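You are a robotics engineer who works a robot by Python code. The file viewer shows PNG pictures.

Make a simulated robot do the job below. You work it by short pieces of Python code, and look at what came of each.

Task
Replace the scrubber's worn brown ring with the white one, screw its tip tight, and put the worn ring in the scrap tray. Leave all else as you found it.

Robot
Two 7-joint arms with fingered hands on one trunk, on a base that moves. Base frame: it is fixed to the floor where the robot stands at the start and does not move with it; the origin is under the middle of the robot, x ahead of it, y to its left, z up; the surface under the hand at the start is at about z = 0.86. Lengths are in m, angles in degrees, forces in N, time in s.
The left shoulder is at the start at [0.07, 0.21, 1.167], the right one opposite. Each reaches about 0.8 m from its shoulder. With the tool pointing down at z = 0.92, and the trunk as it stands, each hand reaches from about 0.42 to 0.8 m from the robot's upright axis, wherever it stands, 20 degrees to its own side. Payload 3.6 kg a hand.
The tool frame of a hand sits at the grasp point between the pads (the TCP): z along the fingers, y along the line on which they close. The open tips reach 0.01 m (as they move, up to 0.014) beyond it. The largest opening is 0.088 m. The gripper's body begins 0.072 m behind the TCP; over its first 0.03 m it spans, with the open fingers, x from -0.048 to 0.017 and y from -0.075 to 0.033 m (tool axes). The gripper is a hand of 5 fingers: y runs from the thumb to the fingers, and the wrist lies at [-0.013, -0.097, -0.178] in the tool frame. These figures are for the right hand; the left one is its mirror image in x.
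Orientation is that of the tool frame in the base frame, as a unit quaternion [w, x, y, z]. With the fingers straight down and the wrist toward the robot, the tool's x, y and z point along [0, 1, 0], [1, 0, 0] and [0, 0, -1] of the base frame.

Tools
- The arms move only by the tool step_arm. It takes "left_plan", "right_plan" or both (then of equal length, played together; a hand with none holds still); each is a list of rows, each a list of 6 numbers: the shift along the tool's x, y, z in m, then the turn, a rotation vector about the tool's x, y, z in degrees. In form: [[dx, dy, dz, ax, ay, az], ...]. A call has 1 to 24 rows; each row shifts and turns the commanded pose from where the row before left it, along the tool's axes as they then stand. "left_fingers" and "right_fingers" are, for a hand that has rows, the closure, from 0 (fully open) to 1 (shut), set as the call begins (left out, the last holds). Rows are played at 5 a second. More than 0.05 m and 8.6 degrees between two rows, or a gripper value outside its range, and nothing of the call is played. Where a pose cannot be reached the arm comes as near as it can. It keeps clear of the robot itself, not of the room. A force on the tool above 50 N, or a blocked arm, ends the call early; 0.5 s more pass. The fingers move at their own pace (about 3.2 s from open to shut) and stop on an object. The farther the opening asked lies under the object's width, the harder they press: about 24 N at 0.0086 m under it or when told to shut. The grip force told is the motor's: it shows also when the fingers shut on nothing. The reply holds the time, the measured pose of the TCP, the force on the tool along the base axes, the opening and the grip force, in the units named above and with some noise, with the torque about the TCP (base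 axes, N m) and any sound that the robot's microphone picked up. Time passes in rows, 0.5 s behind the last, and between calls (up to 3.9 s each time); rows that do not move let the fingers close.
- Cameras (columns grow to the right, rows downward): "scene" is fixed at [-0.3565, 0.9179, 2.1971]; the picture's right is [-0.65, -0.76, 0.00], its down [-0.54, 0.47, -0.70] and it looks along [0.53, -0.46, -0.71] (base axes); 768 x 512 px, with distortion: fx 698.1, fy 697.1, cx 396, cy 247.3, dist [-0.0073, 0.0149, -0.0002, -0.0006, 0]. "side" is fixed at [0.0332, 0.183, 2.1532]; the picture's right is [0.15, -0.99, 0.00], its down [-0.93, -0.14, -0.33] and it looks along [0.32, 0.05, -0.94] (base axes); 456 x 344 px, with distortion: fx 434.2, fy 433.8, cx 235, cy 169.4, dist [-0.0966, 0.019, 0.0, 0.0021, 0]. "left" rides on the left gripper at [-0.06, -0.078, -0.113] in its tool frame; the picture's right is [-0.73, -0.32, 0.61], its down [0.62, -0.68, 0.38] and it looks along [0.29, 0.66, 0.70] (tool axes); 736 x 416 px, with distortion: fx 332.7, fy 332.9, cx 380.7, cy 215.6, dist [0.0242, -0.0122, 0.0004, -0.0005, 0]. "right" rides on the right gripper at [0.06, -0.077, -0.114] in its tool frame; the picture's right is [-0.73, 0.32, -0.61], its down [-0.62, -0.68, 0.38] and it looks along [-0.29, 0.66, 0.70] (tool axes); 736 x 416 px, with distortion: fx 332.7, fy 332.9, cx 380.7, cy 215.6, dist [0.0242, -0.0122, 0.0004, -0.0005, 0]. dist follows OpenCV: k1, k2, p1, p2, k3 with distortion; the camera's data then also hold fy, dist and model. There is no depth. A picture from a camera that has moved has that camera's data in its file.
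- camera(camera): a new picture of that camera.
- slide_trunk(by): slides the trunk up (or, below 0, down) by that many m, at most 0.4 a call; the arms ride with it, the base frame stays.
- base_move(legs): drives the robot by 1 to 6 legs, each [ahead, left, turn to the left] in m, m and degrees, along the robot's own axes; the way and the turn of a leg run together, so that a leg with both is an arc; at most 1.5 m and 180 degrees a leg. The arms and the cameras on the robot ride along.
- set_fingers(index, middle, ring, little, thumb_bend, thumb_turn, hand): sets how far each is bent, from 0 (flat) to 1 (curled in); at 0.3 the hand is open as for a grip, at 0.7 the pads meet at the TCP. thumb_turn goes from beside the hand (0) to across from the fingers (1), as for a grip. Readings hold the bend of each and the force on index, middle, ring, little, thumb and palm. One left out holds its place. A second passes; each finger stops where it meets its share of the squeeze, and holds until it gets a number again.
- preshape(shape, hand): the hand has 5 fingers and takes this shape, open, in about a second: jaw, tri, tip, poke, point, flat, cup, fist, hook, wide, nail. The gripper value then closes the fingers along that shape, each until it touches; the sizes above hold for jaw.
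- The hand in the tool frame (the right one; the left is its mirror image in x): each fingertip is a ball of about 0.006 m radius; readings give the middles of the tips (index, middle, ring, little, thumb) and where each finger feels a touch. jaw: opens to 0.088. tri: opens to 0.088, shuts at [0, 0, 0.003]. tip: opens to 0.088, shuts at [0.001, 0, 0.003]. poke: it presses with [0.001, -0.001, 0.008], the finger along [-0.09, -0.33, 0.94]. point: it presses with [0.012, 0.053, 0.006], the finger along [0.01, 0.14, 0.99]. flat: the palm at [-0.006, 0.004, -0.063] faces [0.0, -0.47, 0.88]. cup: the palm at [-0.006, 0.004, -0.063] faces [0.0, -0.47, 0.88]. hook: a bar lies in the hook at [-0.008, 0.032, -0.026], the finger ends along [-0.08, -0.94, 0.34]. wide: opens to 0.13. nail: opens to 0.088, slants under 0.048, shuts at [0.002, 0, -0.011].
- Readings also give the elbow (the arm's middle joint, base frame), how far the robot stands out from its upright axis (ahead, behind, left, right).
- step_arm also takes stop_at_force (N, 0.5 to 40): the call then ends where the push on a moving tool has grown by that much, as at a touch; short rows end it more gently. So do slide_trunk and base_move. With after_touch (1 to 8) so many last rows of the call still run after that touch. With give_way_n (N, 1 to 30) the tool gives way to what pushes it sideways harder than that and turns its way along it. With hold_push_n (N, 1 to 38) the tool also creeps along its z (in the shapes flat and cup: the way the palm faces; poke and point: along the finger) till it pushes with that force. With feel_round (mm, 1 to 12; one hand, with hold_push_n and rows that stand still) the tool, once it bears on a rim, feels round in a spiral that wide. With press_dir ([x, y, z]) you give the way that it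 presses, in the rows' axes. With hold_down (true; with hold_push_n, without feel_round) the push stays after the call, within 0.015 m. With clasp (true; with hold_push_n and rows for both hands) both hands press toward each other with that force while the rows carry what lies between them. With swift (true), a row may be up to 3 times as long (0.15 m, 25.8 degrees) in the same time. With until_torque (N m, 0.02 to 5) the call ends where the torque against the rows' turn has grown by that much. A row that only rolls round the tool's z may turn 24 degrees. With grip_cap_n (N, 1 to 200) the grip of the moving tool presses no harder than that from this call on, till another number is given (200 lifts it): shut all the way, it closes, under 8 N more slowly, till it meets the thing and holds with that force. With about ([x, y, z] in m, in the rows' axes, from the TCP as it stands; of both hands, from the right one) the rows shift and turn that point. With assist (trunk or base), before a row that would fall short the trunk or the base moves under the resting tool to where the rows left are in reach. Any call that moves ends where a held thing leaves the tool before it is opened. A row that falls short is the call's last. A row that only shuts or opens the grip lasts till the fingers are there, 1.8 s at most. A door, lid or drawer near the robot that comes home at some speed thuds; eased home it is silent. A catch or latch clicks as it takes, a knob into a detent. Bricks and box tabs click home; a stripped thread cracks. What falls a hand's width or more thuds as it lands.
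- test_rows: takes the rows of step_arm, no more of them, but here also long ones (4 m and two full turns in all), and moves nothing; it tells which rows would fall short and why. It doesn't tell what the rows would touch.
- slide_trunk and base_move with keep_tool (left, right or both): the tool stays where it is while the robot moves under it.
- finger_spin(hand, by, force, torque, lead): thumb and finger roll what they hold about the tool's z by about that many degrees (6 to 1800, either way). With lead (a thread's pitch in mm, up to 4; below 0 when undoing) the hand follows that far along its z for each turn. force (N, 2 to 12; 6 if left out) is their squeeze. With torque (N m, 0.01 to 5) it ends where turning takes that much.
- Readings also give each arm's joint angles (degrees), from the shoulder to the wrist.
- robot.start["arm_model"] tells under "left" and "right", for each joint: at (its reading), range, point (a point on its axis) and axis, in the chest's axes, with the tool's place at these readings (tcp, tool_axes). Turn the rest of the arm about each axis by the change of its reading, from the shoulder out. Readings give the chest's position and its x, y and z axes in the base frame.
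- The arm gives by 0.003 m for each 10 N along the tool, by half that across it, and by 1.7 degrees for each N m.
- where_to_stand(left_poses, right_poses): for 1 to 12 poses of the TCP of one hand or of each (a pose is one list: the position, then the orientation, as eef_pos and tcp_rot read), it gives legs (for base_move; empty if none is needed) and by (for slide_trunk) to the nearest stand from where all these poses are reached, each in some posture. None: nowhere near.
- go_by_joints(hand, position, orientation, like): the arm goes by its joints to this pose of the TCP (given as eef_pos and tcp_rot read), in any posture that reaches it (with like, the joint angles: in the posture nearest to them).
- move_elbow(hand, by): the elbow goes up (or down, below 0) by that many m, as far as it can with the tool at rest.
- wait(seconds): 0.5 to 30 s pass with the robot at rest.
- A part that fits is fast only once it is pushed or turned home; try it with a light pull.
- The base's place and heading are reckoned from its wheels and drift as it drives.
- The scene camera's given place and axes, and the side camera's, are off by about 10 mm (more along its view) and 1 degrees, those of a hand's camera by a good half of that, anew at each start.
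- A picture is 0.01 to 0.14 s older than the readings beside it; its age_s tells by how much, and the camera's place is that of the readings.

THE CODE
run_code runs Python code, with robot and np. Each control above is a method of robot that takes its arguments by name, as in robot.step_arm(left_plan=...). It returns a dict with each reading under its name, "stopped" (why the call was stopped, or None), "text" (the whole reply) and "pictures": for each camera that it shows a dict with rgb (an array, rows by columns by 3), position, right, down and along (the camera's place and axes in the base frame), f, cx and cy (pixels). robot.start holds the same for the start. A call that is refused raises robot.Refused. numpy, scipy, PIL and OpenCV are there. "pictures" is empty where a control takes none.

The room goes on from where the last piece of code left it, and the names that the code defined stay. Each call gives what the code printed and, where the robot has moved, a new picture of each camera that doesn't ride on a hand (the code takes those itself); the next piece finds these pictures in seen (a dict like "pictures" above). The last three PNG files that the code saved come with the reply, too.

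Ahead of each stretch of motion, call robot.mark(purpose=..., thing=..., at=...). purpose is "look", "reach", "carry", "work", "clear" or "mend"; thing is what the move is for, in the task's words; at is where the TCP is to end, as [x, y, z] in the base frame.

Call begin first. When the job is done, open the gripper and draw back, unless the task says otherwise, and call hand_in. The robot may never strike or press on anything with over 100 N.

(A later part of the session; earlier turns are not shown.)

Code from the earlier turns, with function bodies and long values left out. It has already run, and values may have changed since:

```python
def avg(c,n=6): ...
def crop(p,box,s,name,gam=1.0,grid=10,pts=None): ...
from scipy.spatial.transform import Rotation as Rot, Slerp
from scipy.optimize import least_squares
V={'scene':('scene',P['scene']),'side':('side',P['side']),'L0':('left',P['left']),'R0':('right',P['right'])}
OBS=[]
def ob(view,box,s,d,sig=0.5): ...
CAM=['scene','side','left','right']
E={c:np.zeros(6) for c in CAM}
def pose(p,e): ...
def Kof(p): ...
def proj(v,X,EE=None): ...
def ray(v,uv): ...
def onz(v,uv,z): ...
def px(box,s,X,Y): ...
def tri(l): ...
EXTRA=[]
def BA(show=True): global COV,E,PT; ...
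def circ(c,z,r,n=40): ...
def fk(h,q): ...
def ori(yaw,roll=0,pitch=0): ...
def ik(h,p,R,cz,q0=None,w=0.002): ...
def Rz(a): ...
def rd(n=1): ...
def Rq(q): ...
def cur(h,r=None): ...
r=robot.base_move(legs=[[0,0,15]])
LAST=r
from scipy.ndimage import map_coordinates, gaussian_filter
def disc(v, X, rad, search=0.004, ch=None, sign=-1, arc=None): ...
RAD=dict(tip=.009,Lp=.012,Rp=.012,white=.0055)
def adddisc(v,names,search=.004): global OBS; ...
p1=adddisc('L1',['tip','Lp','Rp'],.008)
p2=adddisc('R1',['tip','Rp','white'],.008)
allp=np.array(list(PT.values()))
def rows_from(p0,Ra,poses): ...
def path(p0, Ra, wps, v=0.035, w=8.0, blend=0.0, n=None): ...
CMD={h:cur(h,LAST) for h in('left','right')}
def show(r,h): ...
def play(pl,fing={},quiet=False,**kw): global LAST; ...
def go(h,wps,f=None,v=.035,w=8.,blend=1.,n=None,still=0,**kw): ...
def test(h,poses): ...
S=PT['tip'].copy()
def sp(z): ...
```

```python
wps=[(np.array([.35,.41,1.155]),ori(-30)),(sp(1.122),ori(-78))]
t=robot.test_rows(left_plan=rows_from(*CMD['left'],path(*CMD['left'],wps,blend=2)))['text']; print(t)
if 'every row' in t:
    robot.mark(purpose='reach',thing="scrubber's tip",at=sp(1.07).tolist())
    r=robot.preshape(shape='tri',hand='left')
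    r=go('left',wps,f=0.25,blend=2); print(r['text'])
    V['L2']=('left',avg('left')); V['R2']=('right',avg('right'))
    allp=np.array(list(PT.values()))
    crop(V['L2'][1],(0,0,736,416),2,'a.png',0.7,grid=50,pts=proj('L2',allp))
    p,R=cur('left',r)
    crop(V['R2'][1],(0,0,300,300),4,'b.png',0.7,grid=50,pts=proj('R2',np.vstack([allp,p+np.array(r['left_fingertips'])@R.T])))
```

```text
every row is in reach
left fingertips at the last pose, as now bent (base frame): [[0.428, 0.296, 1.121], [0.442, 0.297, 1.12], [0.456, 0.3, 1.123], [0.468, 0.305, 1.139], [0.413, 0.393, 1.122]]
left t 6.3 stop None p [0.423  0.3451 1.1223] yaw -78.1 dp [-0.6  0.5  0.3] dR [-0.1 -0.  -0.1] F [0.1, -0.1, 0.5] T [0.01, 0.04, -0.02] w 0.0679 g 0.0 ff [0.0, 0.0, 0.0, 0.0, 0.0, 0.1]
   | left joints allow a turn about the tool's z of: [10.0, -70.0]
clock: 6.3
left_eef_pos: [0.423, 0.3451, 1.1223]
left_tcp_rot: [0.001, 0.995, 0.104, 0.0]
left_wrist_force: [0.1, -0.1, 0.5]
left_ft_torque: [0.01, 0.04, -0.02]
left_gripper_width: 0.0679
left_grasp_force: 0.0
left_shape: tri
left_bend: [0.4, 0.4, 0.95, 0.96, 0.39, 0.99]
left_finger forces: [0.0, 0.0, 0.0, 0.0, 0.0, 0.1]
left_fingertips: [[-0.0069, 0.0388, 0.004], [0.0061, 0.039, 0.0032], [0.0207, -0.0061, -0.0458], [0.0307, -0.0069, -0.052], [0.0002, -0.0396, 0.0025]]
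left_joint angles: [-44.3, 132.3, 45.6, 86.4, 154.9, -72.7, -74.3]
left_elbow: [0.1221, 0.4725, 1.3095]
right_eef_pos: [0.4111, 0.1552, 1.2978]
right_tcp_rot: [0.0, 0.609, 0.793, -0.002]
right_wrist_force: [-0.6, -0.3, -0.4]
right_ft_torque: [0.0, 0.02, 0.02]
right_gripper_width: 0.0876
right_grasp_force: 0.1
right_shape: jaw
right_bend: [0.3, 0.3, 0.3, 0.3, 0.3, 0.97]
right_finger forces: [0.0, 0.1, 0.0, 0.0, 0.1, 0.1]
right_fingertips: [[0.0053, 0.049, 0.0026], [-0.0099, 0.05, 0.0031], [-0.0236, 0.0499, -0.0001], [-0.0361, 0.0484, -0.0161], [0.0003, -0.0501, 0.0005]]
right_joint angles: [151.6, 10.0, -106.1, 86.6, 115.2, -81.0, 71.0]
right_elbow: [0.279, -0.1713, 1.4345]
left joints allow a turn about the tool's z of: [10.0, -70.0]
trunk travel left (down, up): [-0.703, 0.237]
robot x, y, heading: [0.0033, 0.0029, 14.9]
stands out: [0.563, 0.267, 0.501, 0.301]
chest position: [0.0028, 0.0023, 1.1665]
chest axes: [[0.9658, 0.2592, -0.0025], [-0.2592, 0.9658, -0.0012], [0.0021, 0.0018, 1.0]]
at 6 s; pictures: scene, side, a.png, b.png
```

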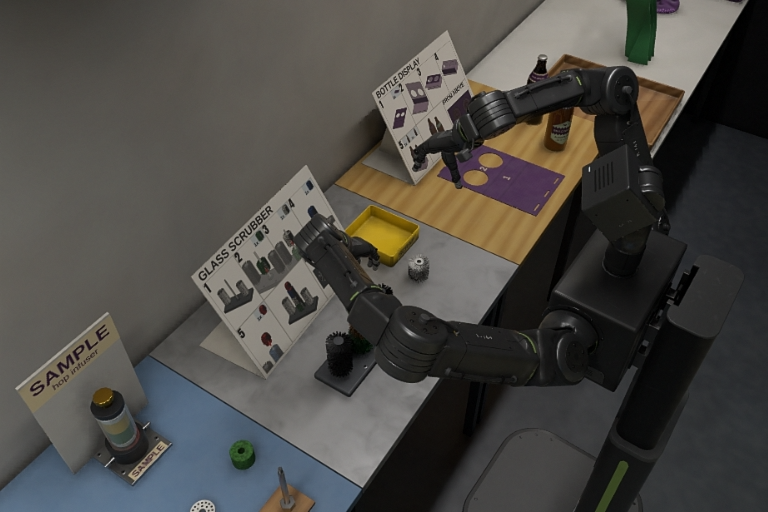

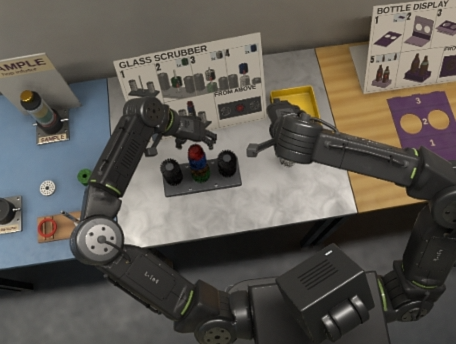

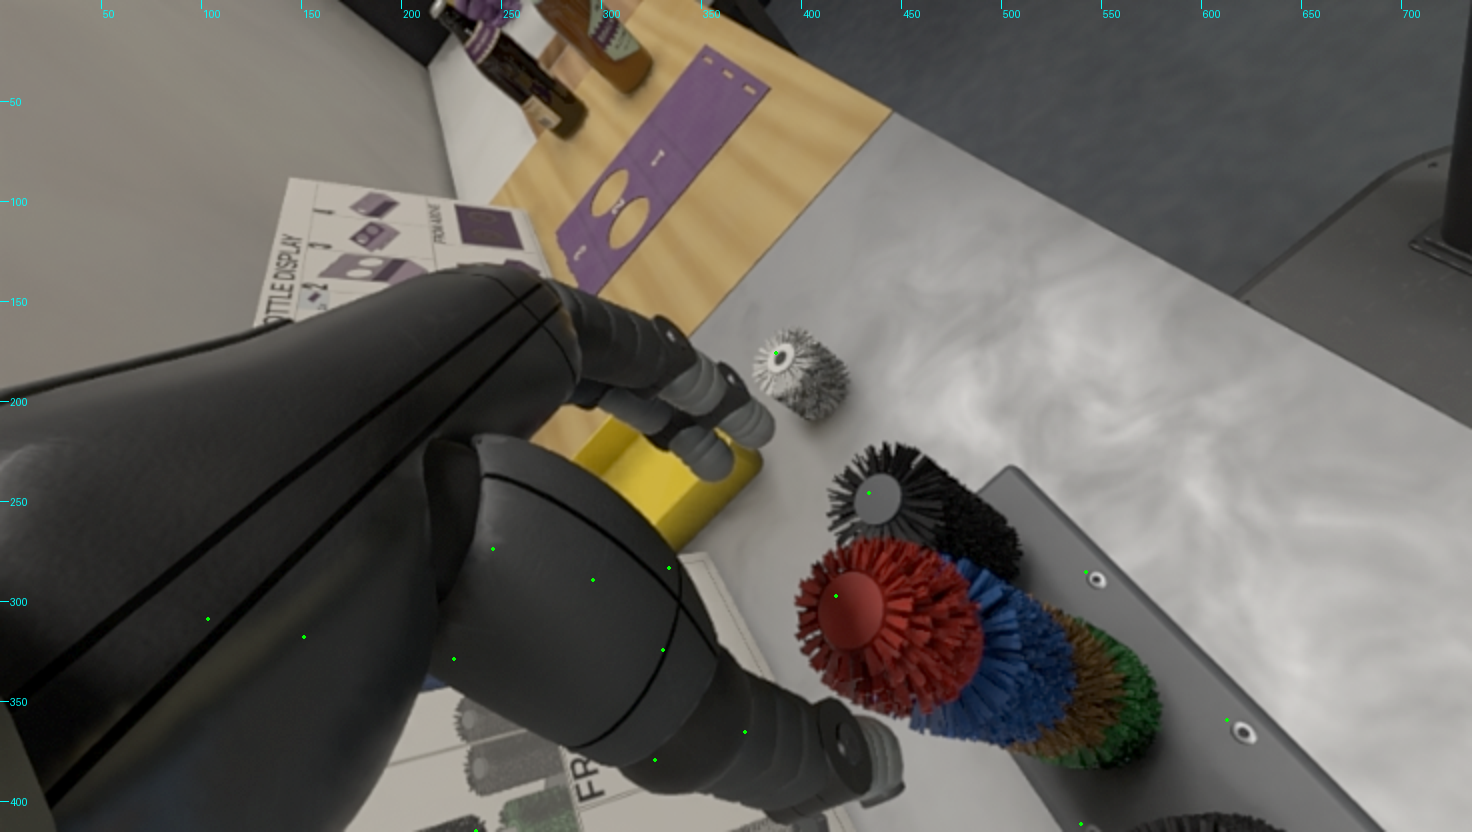

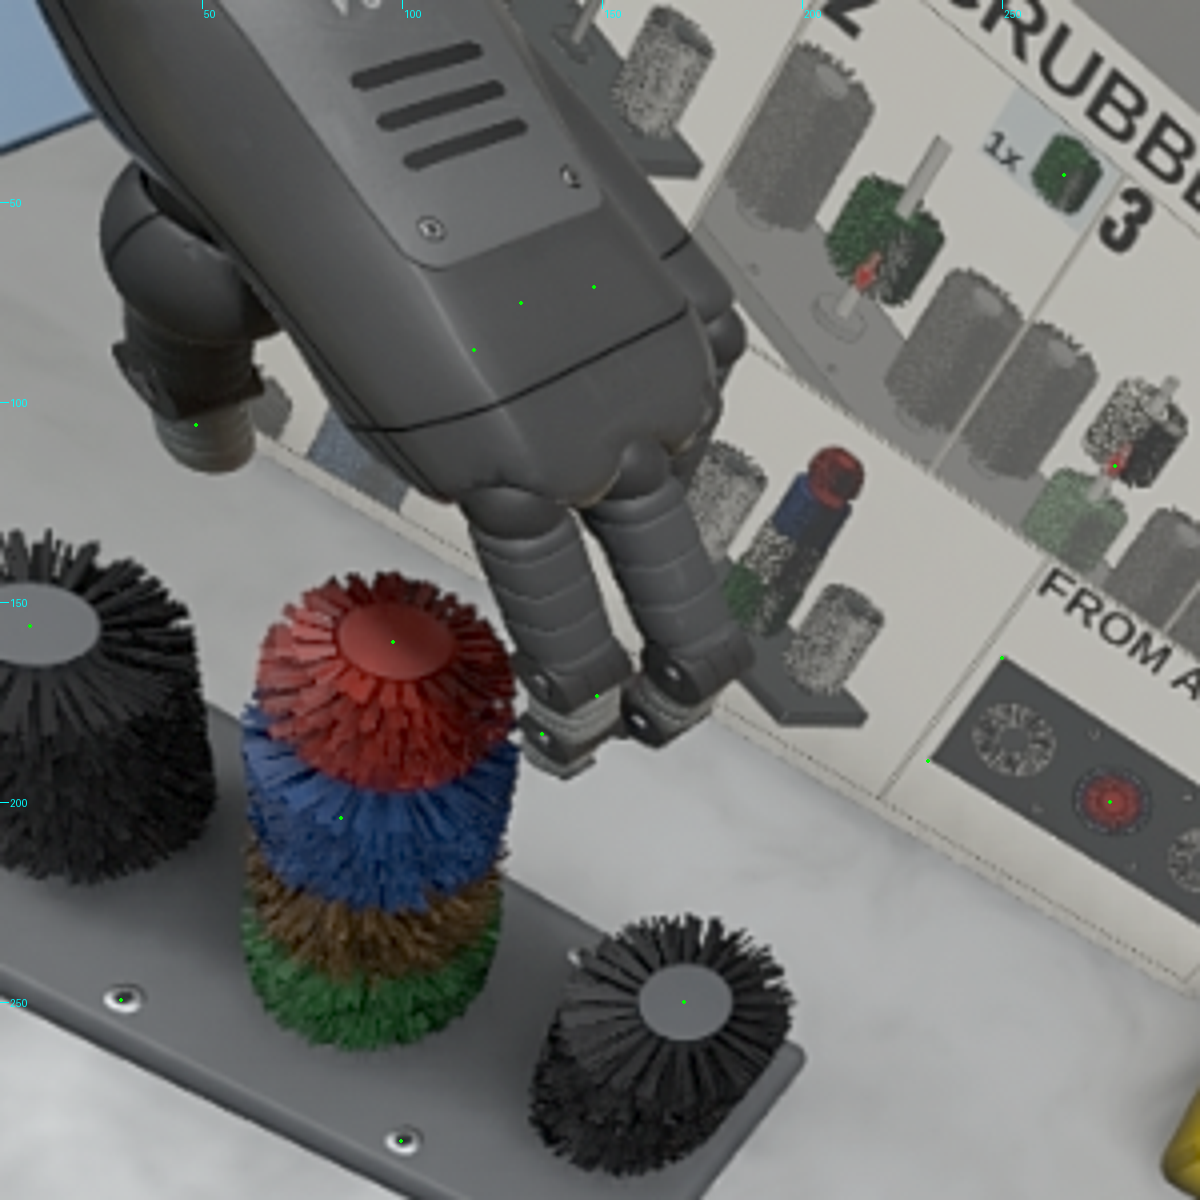

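```python
p1=adddisc('L2',['tip','Rp','white'],.010)
ob('L2',(0,0),2,dict(sFR=(1096.5,579),sFL=(1243.5,732.5)))
OLD={'scene','side','L0','R0'}; DR=np.zeros(3)
def BA(show=True):
    global E,PT,COV,DR
    names=sorted({k for _,k,_,_ in OBS if sum(o[1]==k for o in OBS)>1})
    x0=np.r_[np.concatenate([E[c] for c in CAM]),np.concatenate([PT[k] if k in PT else tri([(o[0],o[2]) for o in OBS if o[1]==k]) for k in names]),DR]
    def un(x): return {c:x[6*i:6*i+6] for i,c in enumerate(CAM)},{k:x[24+3*i:27+3*i] for i,k in enumerate(names)}
    byv={v:[o for o in OBS if o[0]==v and o[1] in names] for v in V}
    def res(x):
        EE,X=un(x); r=[x[-3:]/np.array([.002,.002,.005])]
        for v,os_ in byv.items():
            if os_:
                Y=np.array([X[o[1]] for o in os_])
                if v in OLD: Y=Y@Rz(np.degrees(x[-1])).T+[x[-3],x[-2],0]
                r.append(((proj(v,Y,EE)-np.array([o[2] for o in os_]))/np.array([o[3] for o in os_])[:,None]).ravel())
        for c in CAM:
            k=1 if c in('scene','side') else .55
            r.append(EE[c]/(k*np.array([.007,.007,.012,.012,.012,.012])))
        for f in EXTRA: r.append(np.atleast_1d(f(EE,X)))
        return np.concatenate(r)
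    s=least_squares(res,x0,x_scale=0.01,loss='soft_l1',f_scale=2); E,PT=un(s.x); DR=s.x[-3:]
    COV=np.linalg.inv(s.jac.T@s.jac); sd=np.sqrt(np.diag(COV))
    print('cost',s.cost,len(s.fun),'drift',DR)
    for i,c in enumerate(CAM): print(c,E[c][:3],np.degrees(E[c][3:]),sd[6*i:6*i+3])
    for i,k in enumerate(names):
        if show or k in RAD or k[:2]=='sF': print(k,PT[k],sd[24+3*i:27+3*i],[(o[0],round(float(np.linalg.norm(proj(o[0],PT[k])[0]-o[2])),1)) for o in OBS if o[1]==k and o[0] not in OLD])
BA(False)
p,R=cur('left',LAST); ft=p+np.array(LAST['left_fingertips'])@R.T
crop(V['L2'][1],(300,150,650,416),4,'a.png',0.6,pts=np.vstack([p1,proj('L2',np.vstack([ft,list(PT.values())]))]))
crop(V['R2'][1],(0,60,220,220),6,'b.png',0.6,pts=proj('R2',np.vstack([ft,list(PT.values())])))
```

```text
L2 tip [424.5705 304.126 ] [-0.003   0.0046  0.    ] 0.0089 4.2
L2 Rp [438.1729 249.0751] [-0.003   0.0047  0.    ] 0.0112 6.0
L2 white [389.7259 178.5632] [-0.0023  0.0062  0.    ] 0.0054 9.6
cost 20.617983635513355 213 drift [ 0.      0.0013 -0.004 ]
scene [-0.0002  0.0031  0.002 ] [ 0.084  -0.1365 -1.2781] [0.0053 0.0049 0.0065]
side [0.0002 0.0061 0.0009] [-0.1785  0.0044  0.1535] [0.0045 0.0049 0.0052]
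left [-0.0019 -0.0016  0.0063] [-0.6947 -0.3315  0.2654] [0.0022 0.0016 0.0026]
right [-0.004  -0.006  -0.0065] [-0.0744  0.4487  0.2443] [0.0024 0.0019 0.0027]
Lp [0.3985 0.4264 0.9974] [0.001  0.0008 0.0043] [('L1', 0.2)]
Rp [0.4491 0.2708 0.9973] [0.0011 0.0011 0.0043] [('L1', 0.4), ('R1', 0.3), ('L2', 0.1)]
sFL [0.3752 0.375  0.8806] [0.0007 0.0007 0.0047] [('L1', 0.4), ('R1', 0.2), ('L2', 0.3)]
sFR [0.3999 0.2989 0.8807] [0.0008 0.0009 0.0047] [('L1', 0.2), ('R1', 0.3), ('L2', 0.2)]
tip [0.4237 0.3485 1.095 ] [0.001  0.0009 0.0041] [('L1', 0.1), ('R1', 0.2), ('L2', 0.0)]
white [0.5217 0.0892 0.9164] [0.0016 0.0019 0.0044] [('R1', 0.2), ('L2', 0.1)]
at 6 s; pictures: a.png, b.png
```

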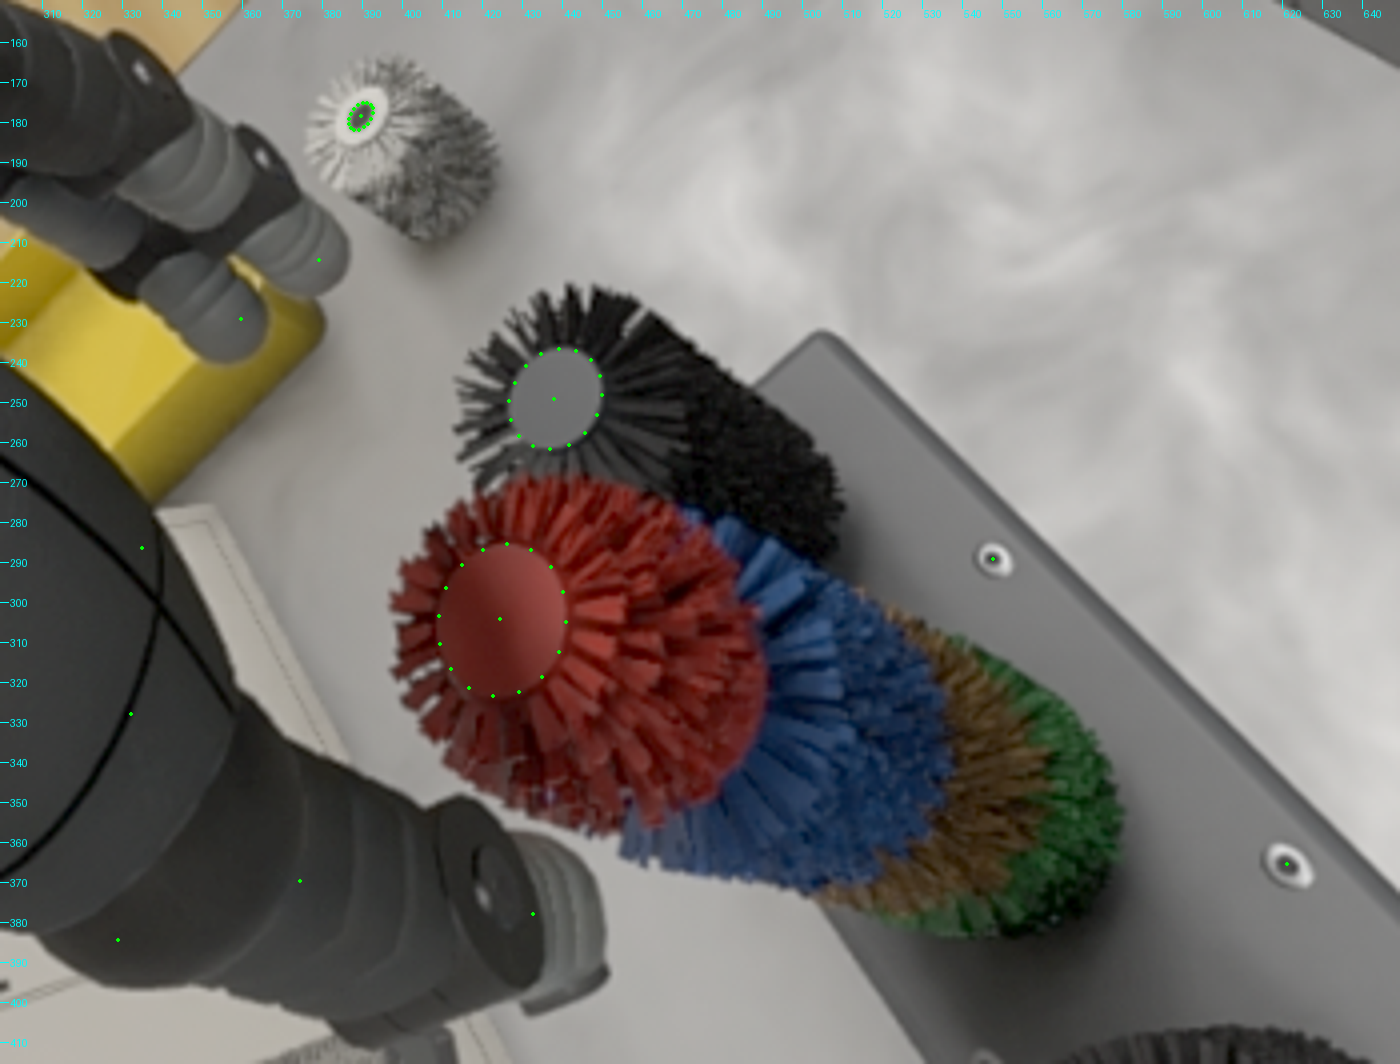

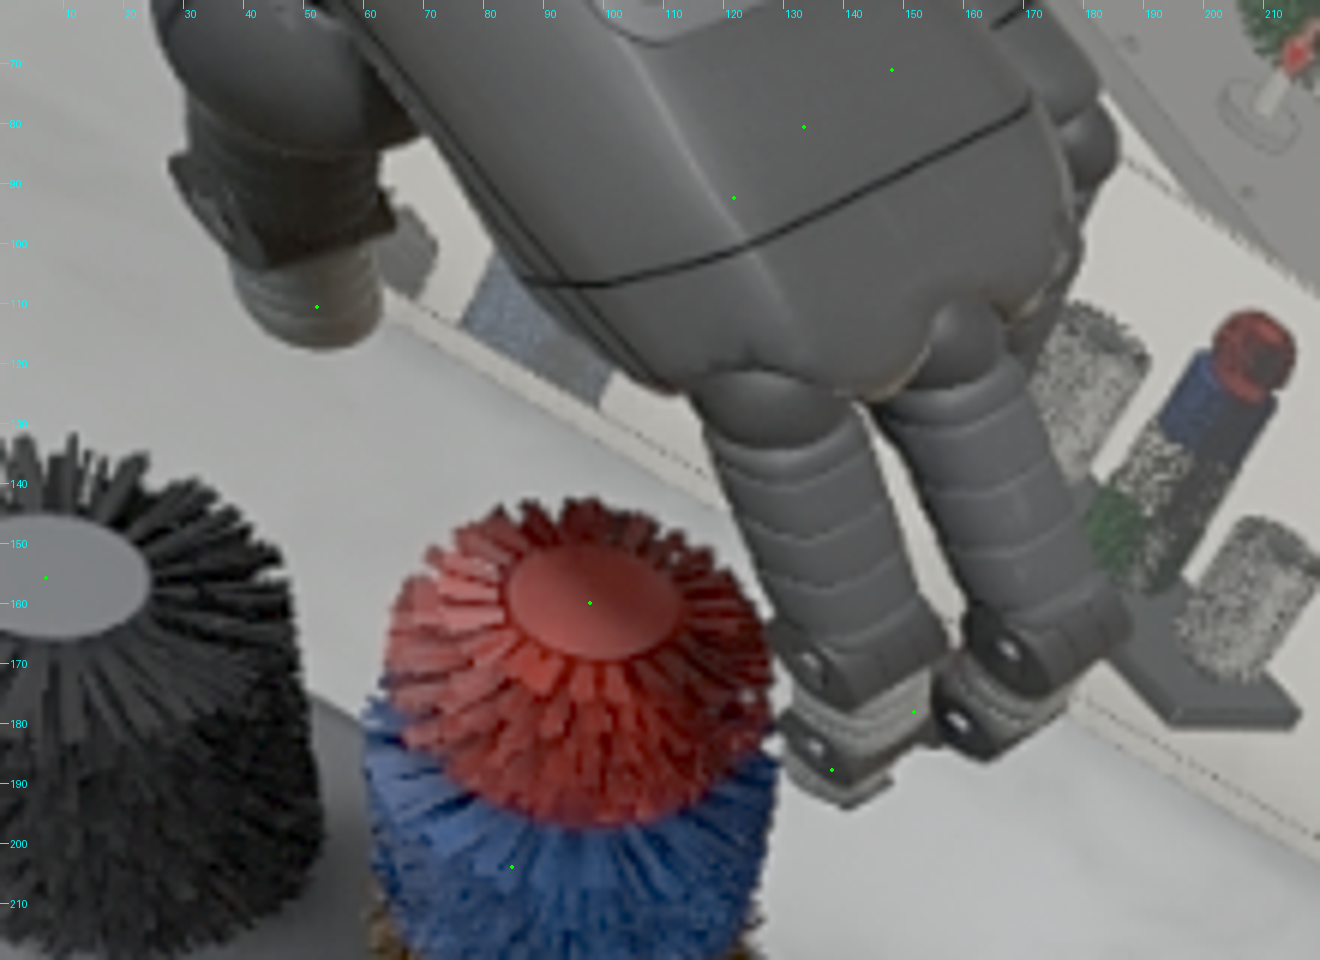

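```python
def known(v,X,uv,sig):
    X=np.array(X); uv=np.array(uv); EXTRA.append(lambda EE,_: (proj(v,X,EE)[0]-uv)/sig)
known('L2',ft[0],px((300,150),4,306,253),1.5); known('L2',ft[1],px((300,150),4,224,319),1.5)
known('R2',ft[4],px((0,60),6,318,303),1.2)
EXTRA.append(lambda EE,X:(X['tc'][2]-.86)/.005)
BA(False); S=PT['tip'].copy(); zt=S[2]
M=np.vstack([circ(S,zt-.018,.021,60),circ(S,zt-.042,.019,60),circ(S,zt-.046,.025,30)])
crop(V['L1'][1],(590,10,690,130),9,'a.png',0.6,pts=proj('L1',M))
crop(V['L2'][1],(380,250,540,390),8,'b.png',0.6,pts=proj('L2',M))
```

```text
cost 21.83227173232237 220 drift [ 0.0002  0.0012 -0.004 ]
scene [-0.0004  0.0038  0.0055] [ 0.0595 -0.1289 -1.2798] [0.005  0.0046 0.005 ]
side [0.0001 0.0063 0.0042] [-0.1986  0.0034  0.1588] [0.0045 0.0049 0.0038]
left [-0.0005 -0.001   0.0078] [-0.7027 -0.3288  0.2763] [0.0005 0.0006 0.0008]
right [-0.0057 -0.0054 -0.0051] [-0.0985  0.4546  0.2406] [0.0013 0.0011 0.0009]
Lp [0.3982 0.4263 0.9958] [0.0006 0.0005 0.0013] [('L1', 0.2)]
Rp [0.4487 0.271  0.9957] [0.0007 0.0006 0.0012] [('L1', 0.4), ('R1', 0.3), ('L2', 0.1)]
sFL [0.3749 0.3749 0.8792] [0.0005 0.0004 0.0018] [('L1', 0.4), ('R1', 0.2), ('L2', 0.3)]
sFR [0.3995 0.2991 0.8793] [0.0005 0.0005 0.0018] [('L1', 0.2), ('R1', 0.4), ('L2', 0.2)]
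tip [0.4233 0.3486 1.0933] [0.0005 0.0004 0.001 ] [('L1', 0.1), ('R1', 0.2), ('L2', 0.0)]
white [0.5212 0.0896 0.9147] [0.0011 0.0012 0.0016] [('R1', 0.2), ('L2', 0.1)]
at 6 s; pictures: a.png, b.png
```

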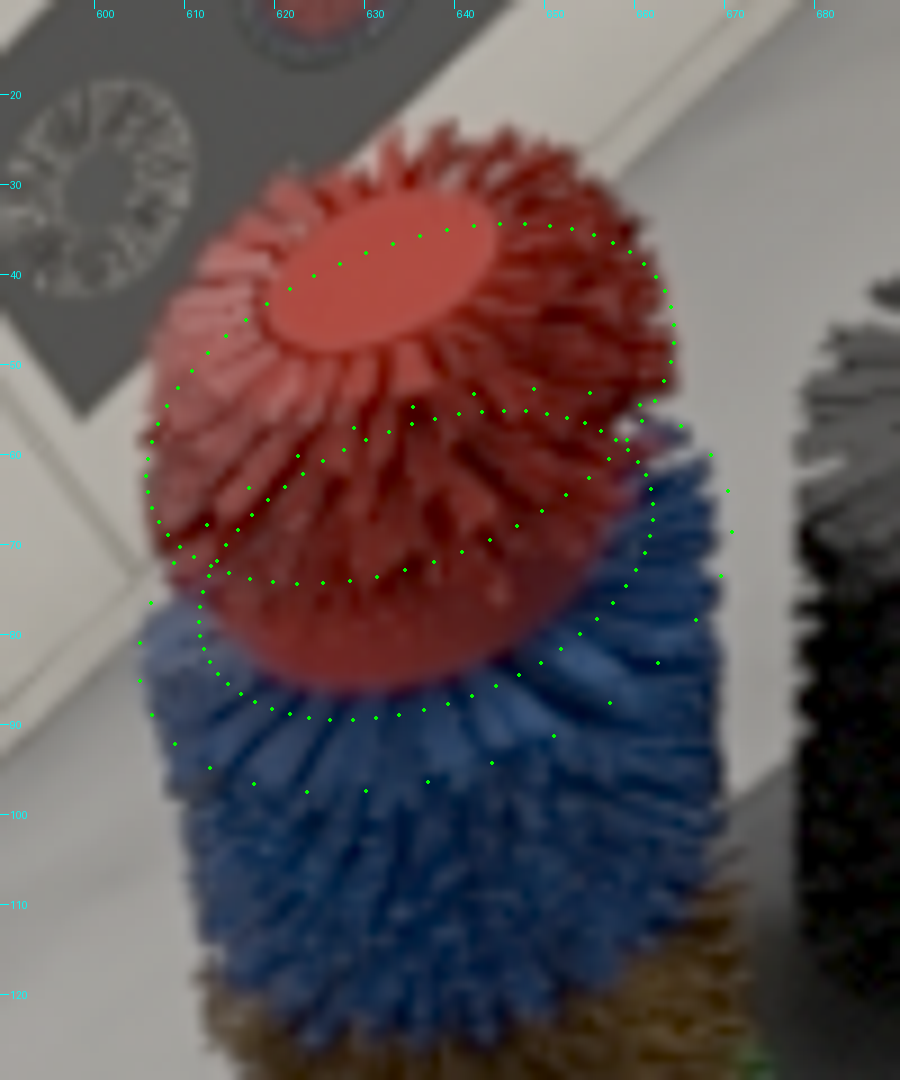

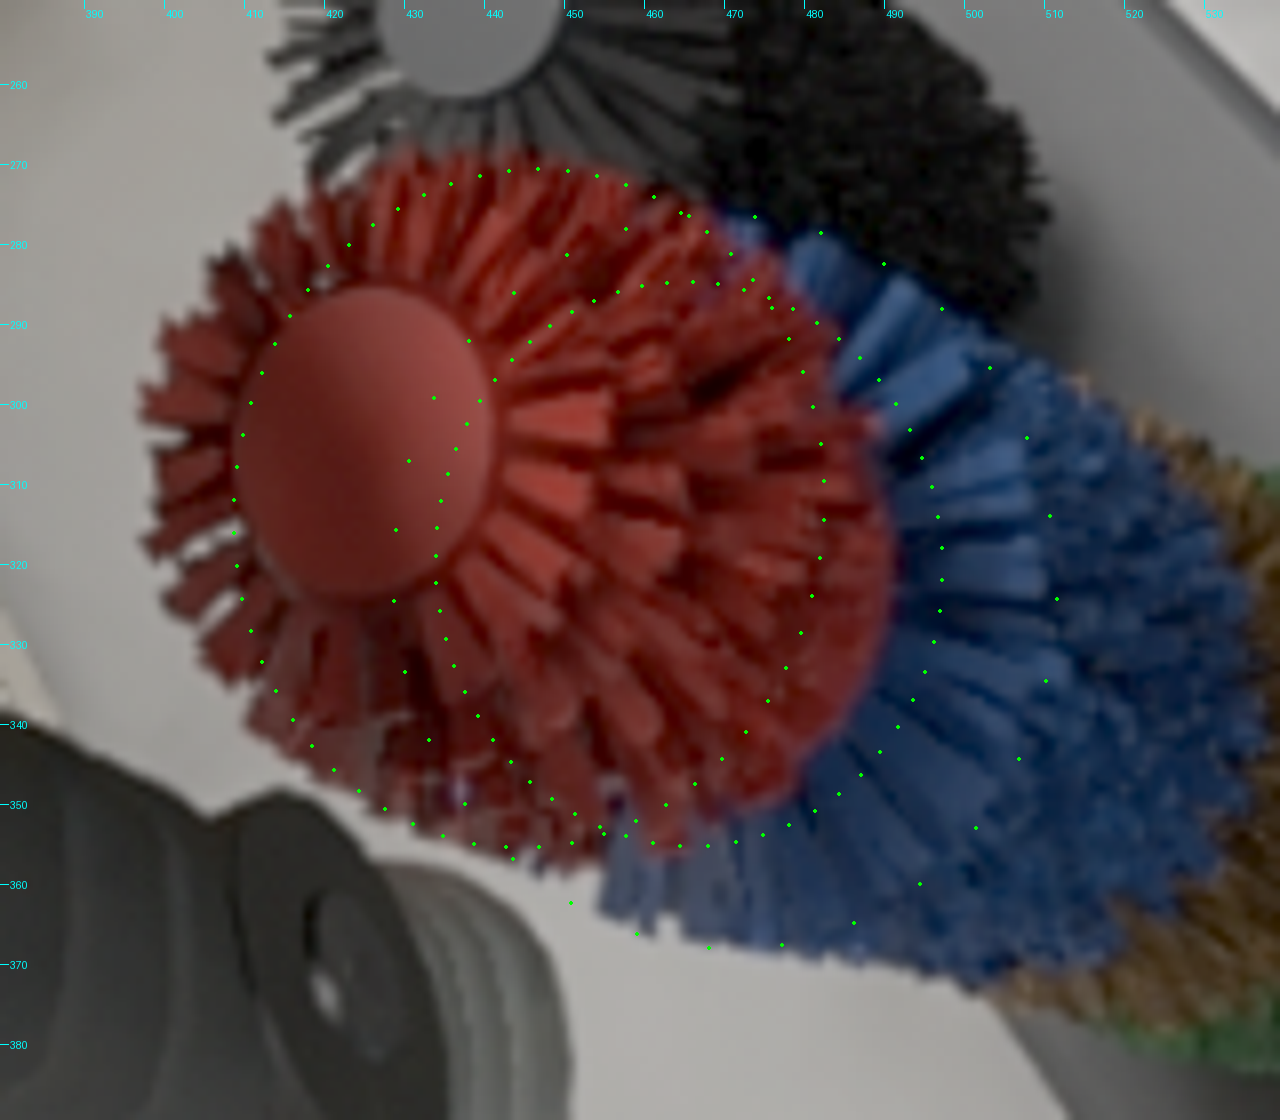

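```python
robot.mark(purpose='reach',thing="scrubber's tip",at=sp(1.075).tolist())
r=go('left',[(sp(1.105),ori(-78)),(sp(1.075),ori(-78))],f=0.36,v=.015)
if not r['stopped']:
    r=play({'left':[CMD['left']]*3},{'left':1.0},grip_cap_n=20); print(r['text'])
V['L3']=('left',avg('left'))
p,R=cur('left',LAST); ft=p+np.array(LAST['left_fingertips'])@R.T
crop(V['L3'][1],(300,150,650,416),4,'a.png',0.6,pts=proj('L3',np.vstack([ft,list(PT.values())])))
```

```text
left t 7.8 stop None p [0.4241 0.3481 1.0746] yaw -78.1 dp [ 0.8 -0.5 -0.4] dR [-0.1 -0.  -0.1] F [-0.3, -0.2, -0.2] T [0.01, 0.02, -0.04] w 0.0587 g 0.0 ff [0.0, 0.0, 0.0, 0.1, 0.0, 0.1]
   | left joints allow a turn about the tool's z of: [20.0, -60.0]
left t 10.2 stop None p [0.4244 0.3478 1.0747] yaw -78.2 dp [ 1.1 -0.8 -0.3] dR [-0.2 -0.  -0.2] F [0.9, -0.9, -0.9] T [-0.03, 0.01, -0.01] w 0.0319 g 14.1 ff [8.1, 5.8, 0.1, 0.0, 13.4, 0.1]
   | left_mean force: [0.42, -0.53, 0.05]
   | left joints allow a turn about the tool's z of: [20.0, -60.0]
clock: 10.2
left_eef_pos: [0.4244, 0.3478, 1.0747]
left_tcp_rot: [0.002, 0.995, 0.103, 0.0]
left_wrist_force: [0.9, -0.9, -0.9]
left_mean force: [0.42, -0.53, 0.05]
left_ft_torque: [-0.03, 0.01, -0.01]
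left_gripper_width: 0.0319
left_grasp_force: 14.1
left_shape: tri
left_bend: [0.55, 0.55, 1.0, 1.0, 0.55, 1.0]
left_finger forces: [8.1, 5.8, 0.1, 0.0, 13.4, 0.1]
left_fingertips: [[-0.0077, 0.0215, 0.003], [0.0077, 0.0237, 0.0031], [0.0216, -0.0067, -0.0535], [0.0311, -0.0055, -0.0579], [0.0001, -0.0251, 0.0019]]
left_touch: [[-0.0067, 0.0185, 0.0039], [0.0075, 0.02, 0.0025], -, -, [-0.0011, -0.0214, 0.0028]]
left_joint angles: [-48.5, 130.4, 44.6, 89.4, 152.7, -67.5, -76.8]
left_elbow: [0.1217, 0.4789, 1.2927]
right_eef_pos: [0.4114, 0.155, 1.2977]
right_tcp_rot: [0.0, 0.609, 0.793, -0.002]
right_wrist_force: [0.5, 0.9, 0.5]
right_mean force: [-0.07, 0.24, 0.03]
right_ft_torque: [0.0, -0.03, -0.01]
right_gripper_width: 0.0876
right_grasp_force: 0.0
right_shape: jaw
right_bend: [0.3, 0.3, 0.3, 0.3, 0.3, 0.97]
right_finger forces: [0.0, 0.0, 0.0, 0.0, 0.0, 0.1]
right_fingertips: [[0.0053, 0.049, 0.0026], [-0.0099, 0.05, 0.0031], [-0.0236, 0.0499, -0.0001], [-0.0361, 0.0484, -0.0161], [0.0003, -0.0501, 0.0005]]
right_joint angles: [151.7, 10.0, -106.1, 86.6, 115.2, -81.0, 71.1]
right_elbow: [0.2765, -0.1688, 1.432]
left joints allow a turn about the tool's z of: [20.0, -60.0]
trunk travel left (down, up): [-0.703, 0.237]
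robot x, y, heading: [0.0033, 0.0029, 14.9]
stands out: [0.562, 0.267, 0.508, 0.301]
chest position: [0.0031, 0.0021, 1.1665]
chest axes: [[0.9658, 0.2592, -0.0028], [-0.2592, 0.9658, -0.0009], [0.0024, 0.0016, 1.0]]
at 10 s; pictures: scene, side, a.png
```

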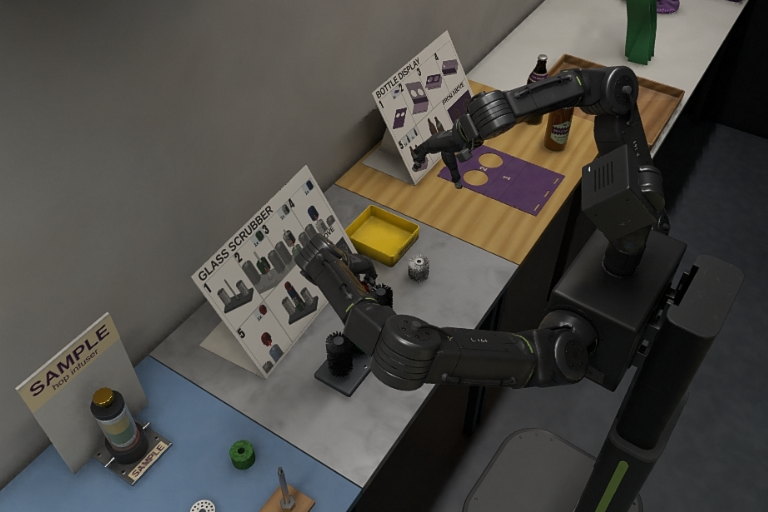

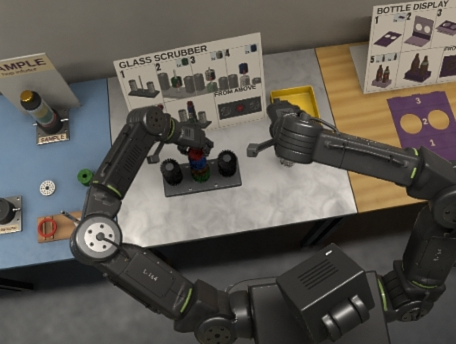

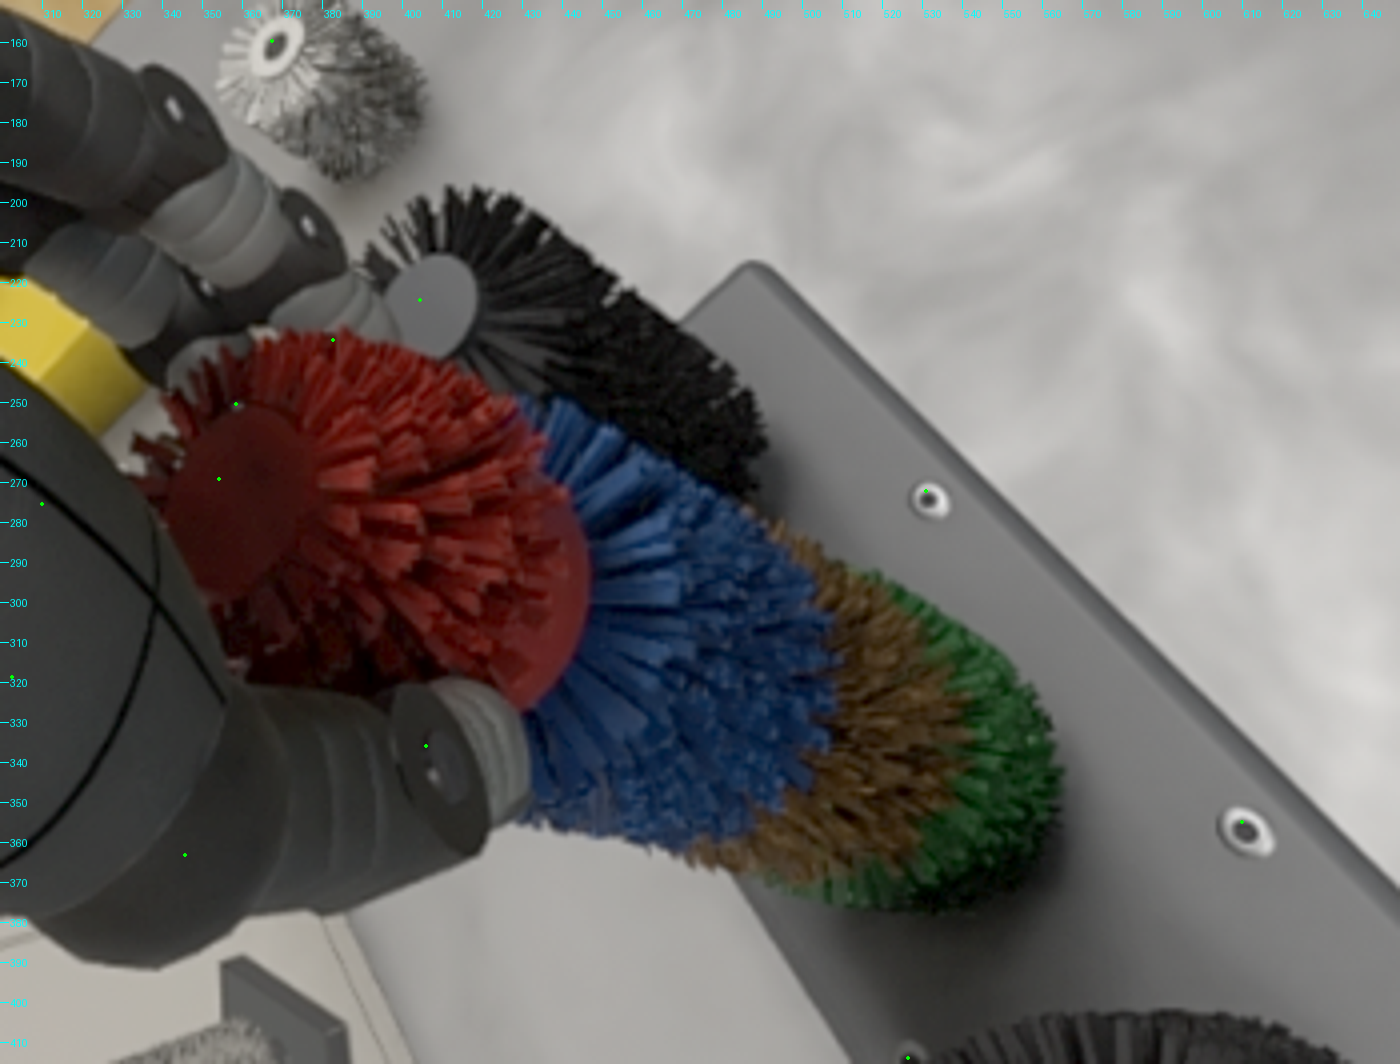

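```python
def camtool(v,h):
    # tool pose that belongs to a hand picture
    c,p=V[v]; t,Rc=pose(p,np.zeros(6)); Rt=Rc@MOUNT[h][1].T; return t-Rt@MOUNT[h][0],Rt
MOUNT={}
for h,v in(('left','L0'),('right','R0')):
    p,R=cur(h,robot.start); t,Rc=pose(V[v][1],np.zeros(6)); MOUNT[h]=(R.T@(t-p),R.T@Rc); print(MOUNT[h])
print([robot.camera(camera='left')['pictures']['left']['position'] for _ in range(3)])
p,R=camtool('L3','left'); print(p,cur('left',LAST)[0])
uv=px((300,150),4,243,503)
for z in(1.091,1.0933,1.095): X=onz('L3',uv,z); print(z,X,R.T@(X-p))
uv,c,r_,q=disc('L3',onz('L3',uv,zt),.0089,.0015,ch=[1,0,0],sign=1,arc=(90,290)); print(uv,c,r_,q)
crop(V['L3'][1],(320,220,460,350),9,'a.png',0.5,pts=proj('L3',np.vstack([circ(c,zt,r_,16),circ(S,1.053,.0175,30)])))
```

```text
(array([-0.0603, -0.0766, -0.114 ]), array([[-0.7244,  0.6249,  0.2911],
       [-0.3228, -0.6806,  0.6577],
       [ 0.6091,  0.3825,  0.6948]]))
(array([ 0.0594, -0.0775, -0.1133]), array([[-0.7259, -0.6237, -0.2901],
       [ 0.3231, -0.6815,  0.6567],
       [-0.6073,  0.3829,  0.6961]]))
[array([0.3479, 0.4126, 1.1876]), array([0.3479, 0.4126, 1.1876]), array([0.3479, 0.4126, 1.1876])]
[0.4229 0.3498 1.0739] [0.4244 0.3478 1.0747]
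1.091 [0.4227 0.3507 1.091 ] [ 0.     -0.0009 -0.0171]
1.0933 [0.4209 0.3521 1.0933] [-0.0014 -0.0026 -0.0194]
1.095 [0.4196 0.3532 1.095 ] [-0.0025 -0.0039 -0.0212]
[365.0581 272.0864] [0.4185 0.3519 1.0933] 0.009341833159905609 1.202978603067703
at 10 s; pictures: a.png
```

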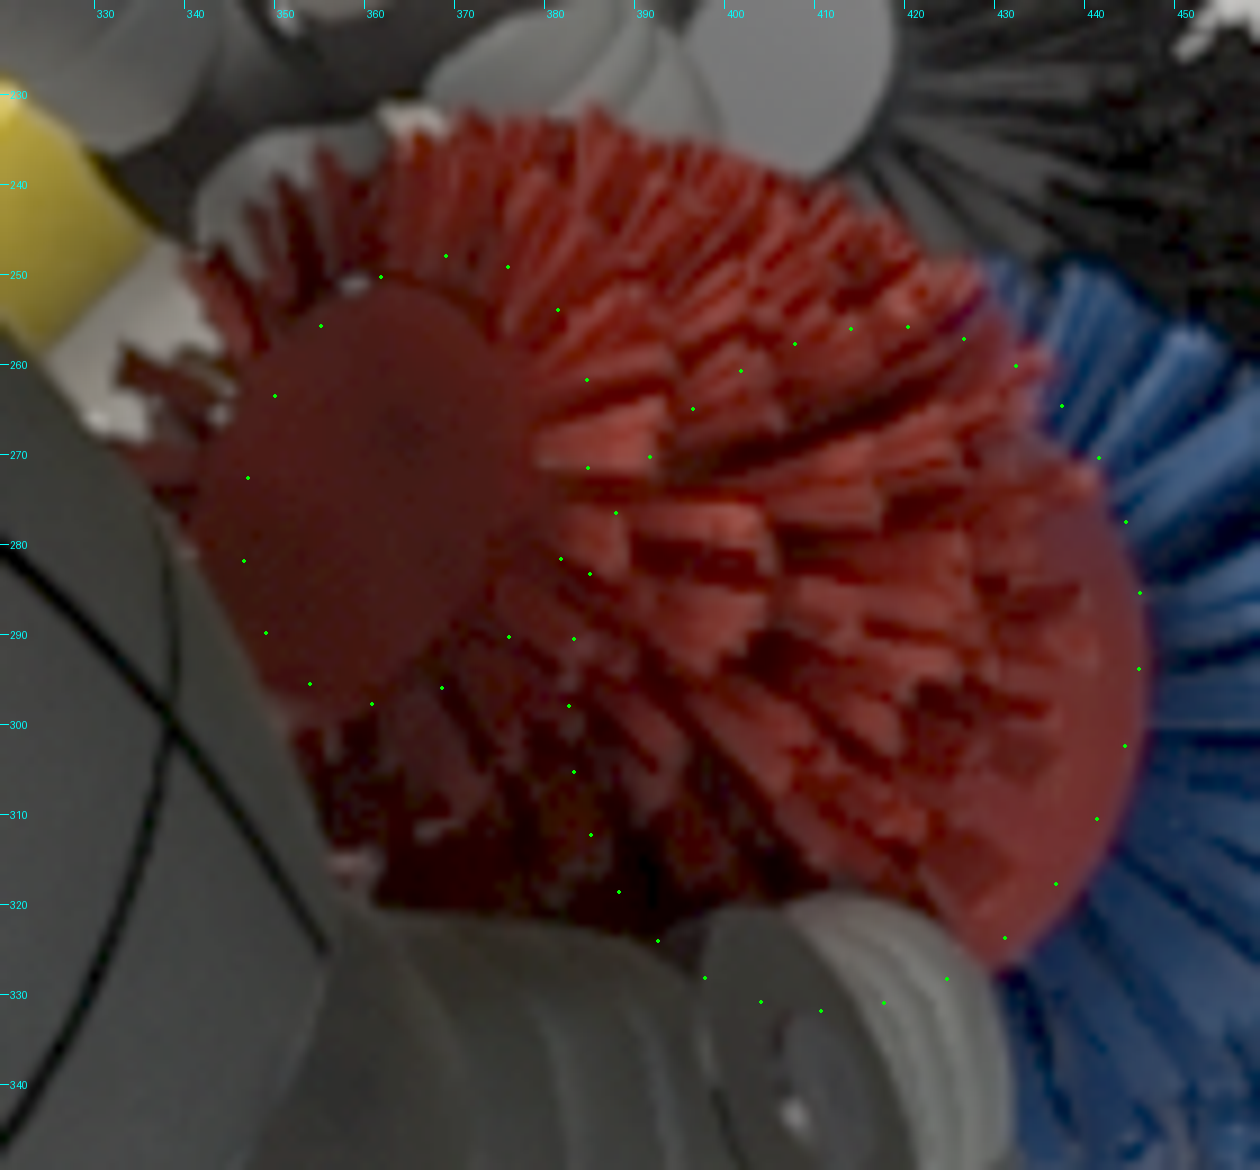

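```python
MOUNT['left']=(np.array([-.06,-.078,-.113]),MOUNT['left'][1]); MOUNT['right']=(np.array([.06,-.077,-.114]),MOUNT['right'][1])
def rolls(h,angs):
    p,R=CMD[h]; out=[]
    for a in angs:
        R=R@Rz(-a); out.append((p.copy(),R))
    return out
robot.mark(purpose='work',thing="scrubber's tip",at=sp(1.076).tolist())
r=play({'left':rolls('left',[4,7,11,15,16,16,16,16,15,11,5,0,0])},until_torque=0.9)
print(r['left_fingertips'],r['left_joint angles'])
V['L4']=('left',avg('left')); V['R4']=('right',avg('right'))
crop(V['L4'][1],(300,150,650,416),4,'a.png',0.6,pts=proj('L4',np.array(list(PT.values()))))
crop(V['R4'][1],(0,0,736,416),2,'b.png',0.6,grid=50)
```

```text
left t 13.3 stop None p [0.4244 0.3483 1.0754] yaw 54.0 dp [ 1.1 -0.3  0.4] dR [ 0.  -0.3 -0. ] F [3.5, 0.2, -0.5] T [0.02, 0.0, 0.04] w 0.0312 g 20.0 ff [11.5, 7.8, 0.0, 0.0, 17.0, 0.0]
   | left_mean force: [3.42, -0.34, -0.02]
   | left joints allow a turn about the tool's z of: [150.0, -10.0]
[[-0.0083, 0.0229, 0.003], [0.0071, 0.0237, 0.0031], [0.0205, -0.0035, -0.0551], [0.0306, -0.0037, -0.0601], [-0.0019, -0.024, 0.0021]] [-31.3, 146.6, 34.2, 118.7, 87.5, -66.7, 108.7]
at 13 s; pictures: scene, side, a.png, b.png
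```

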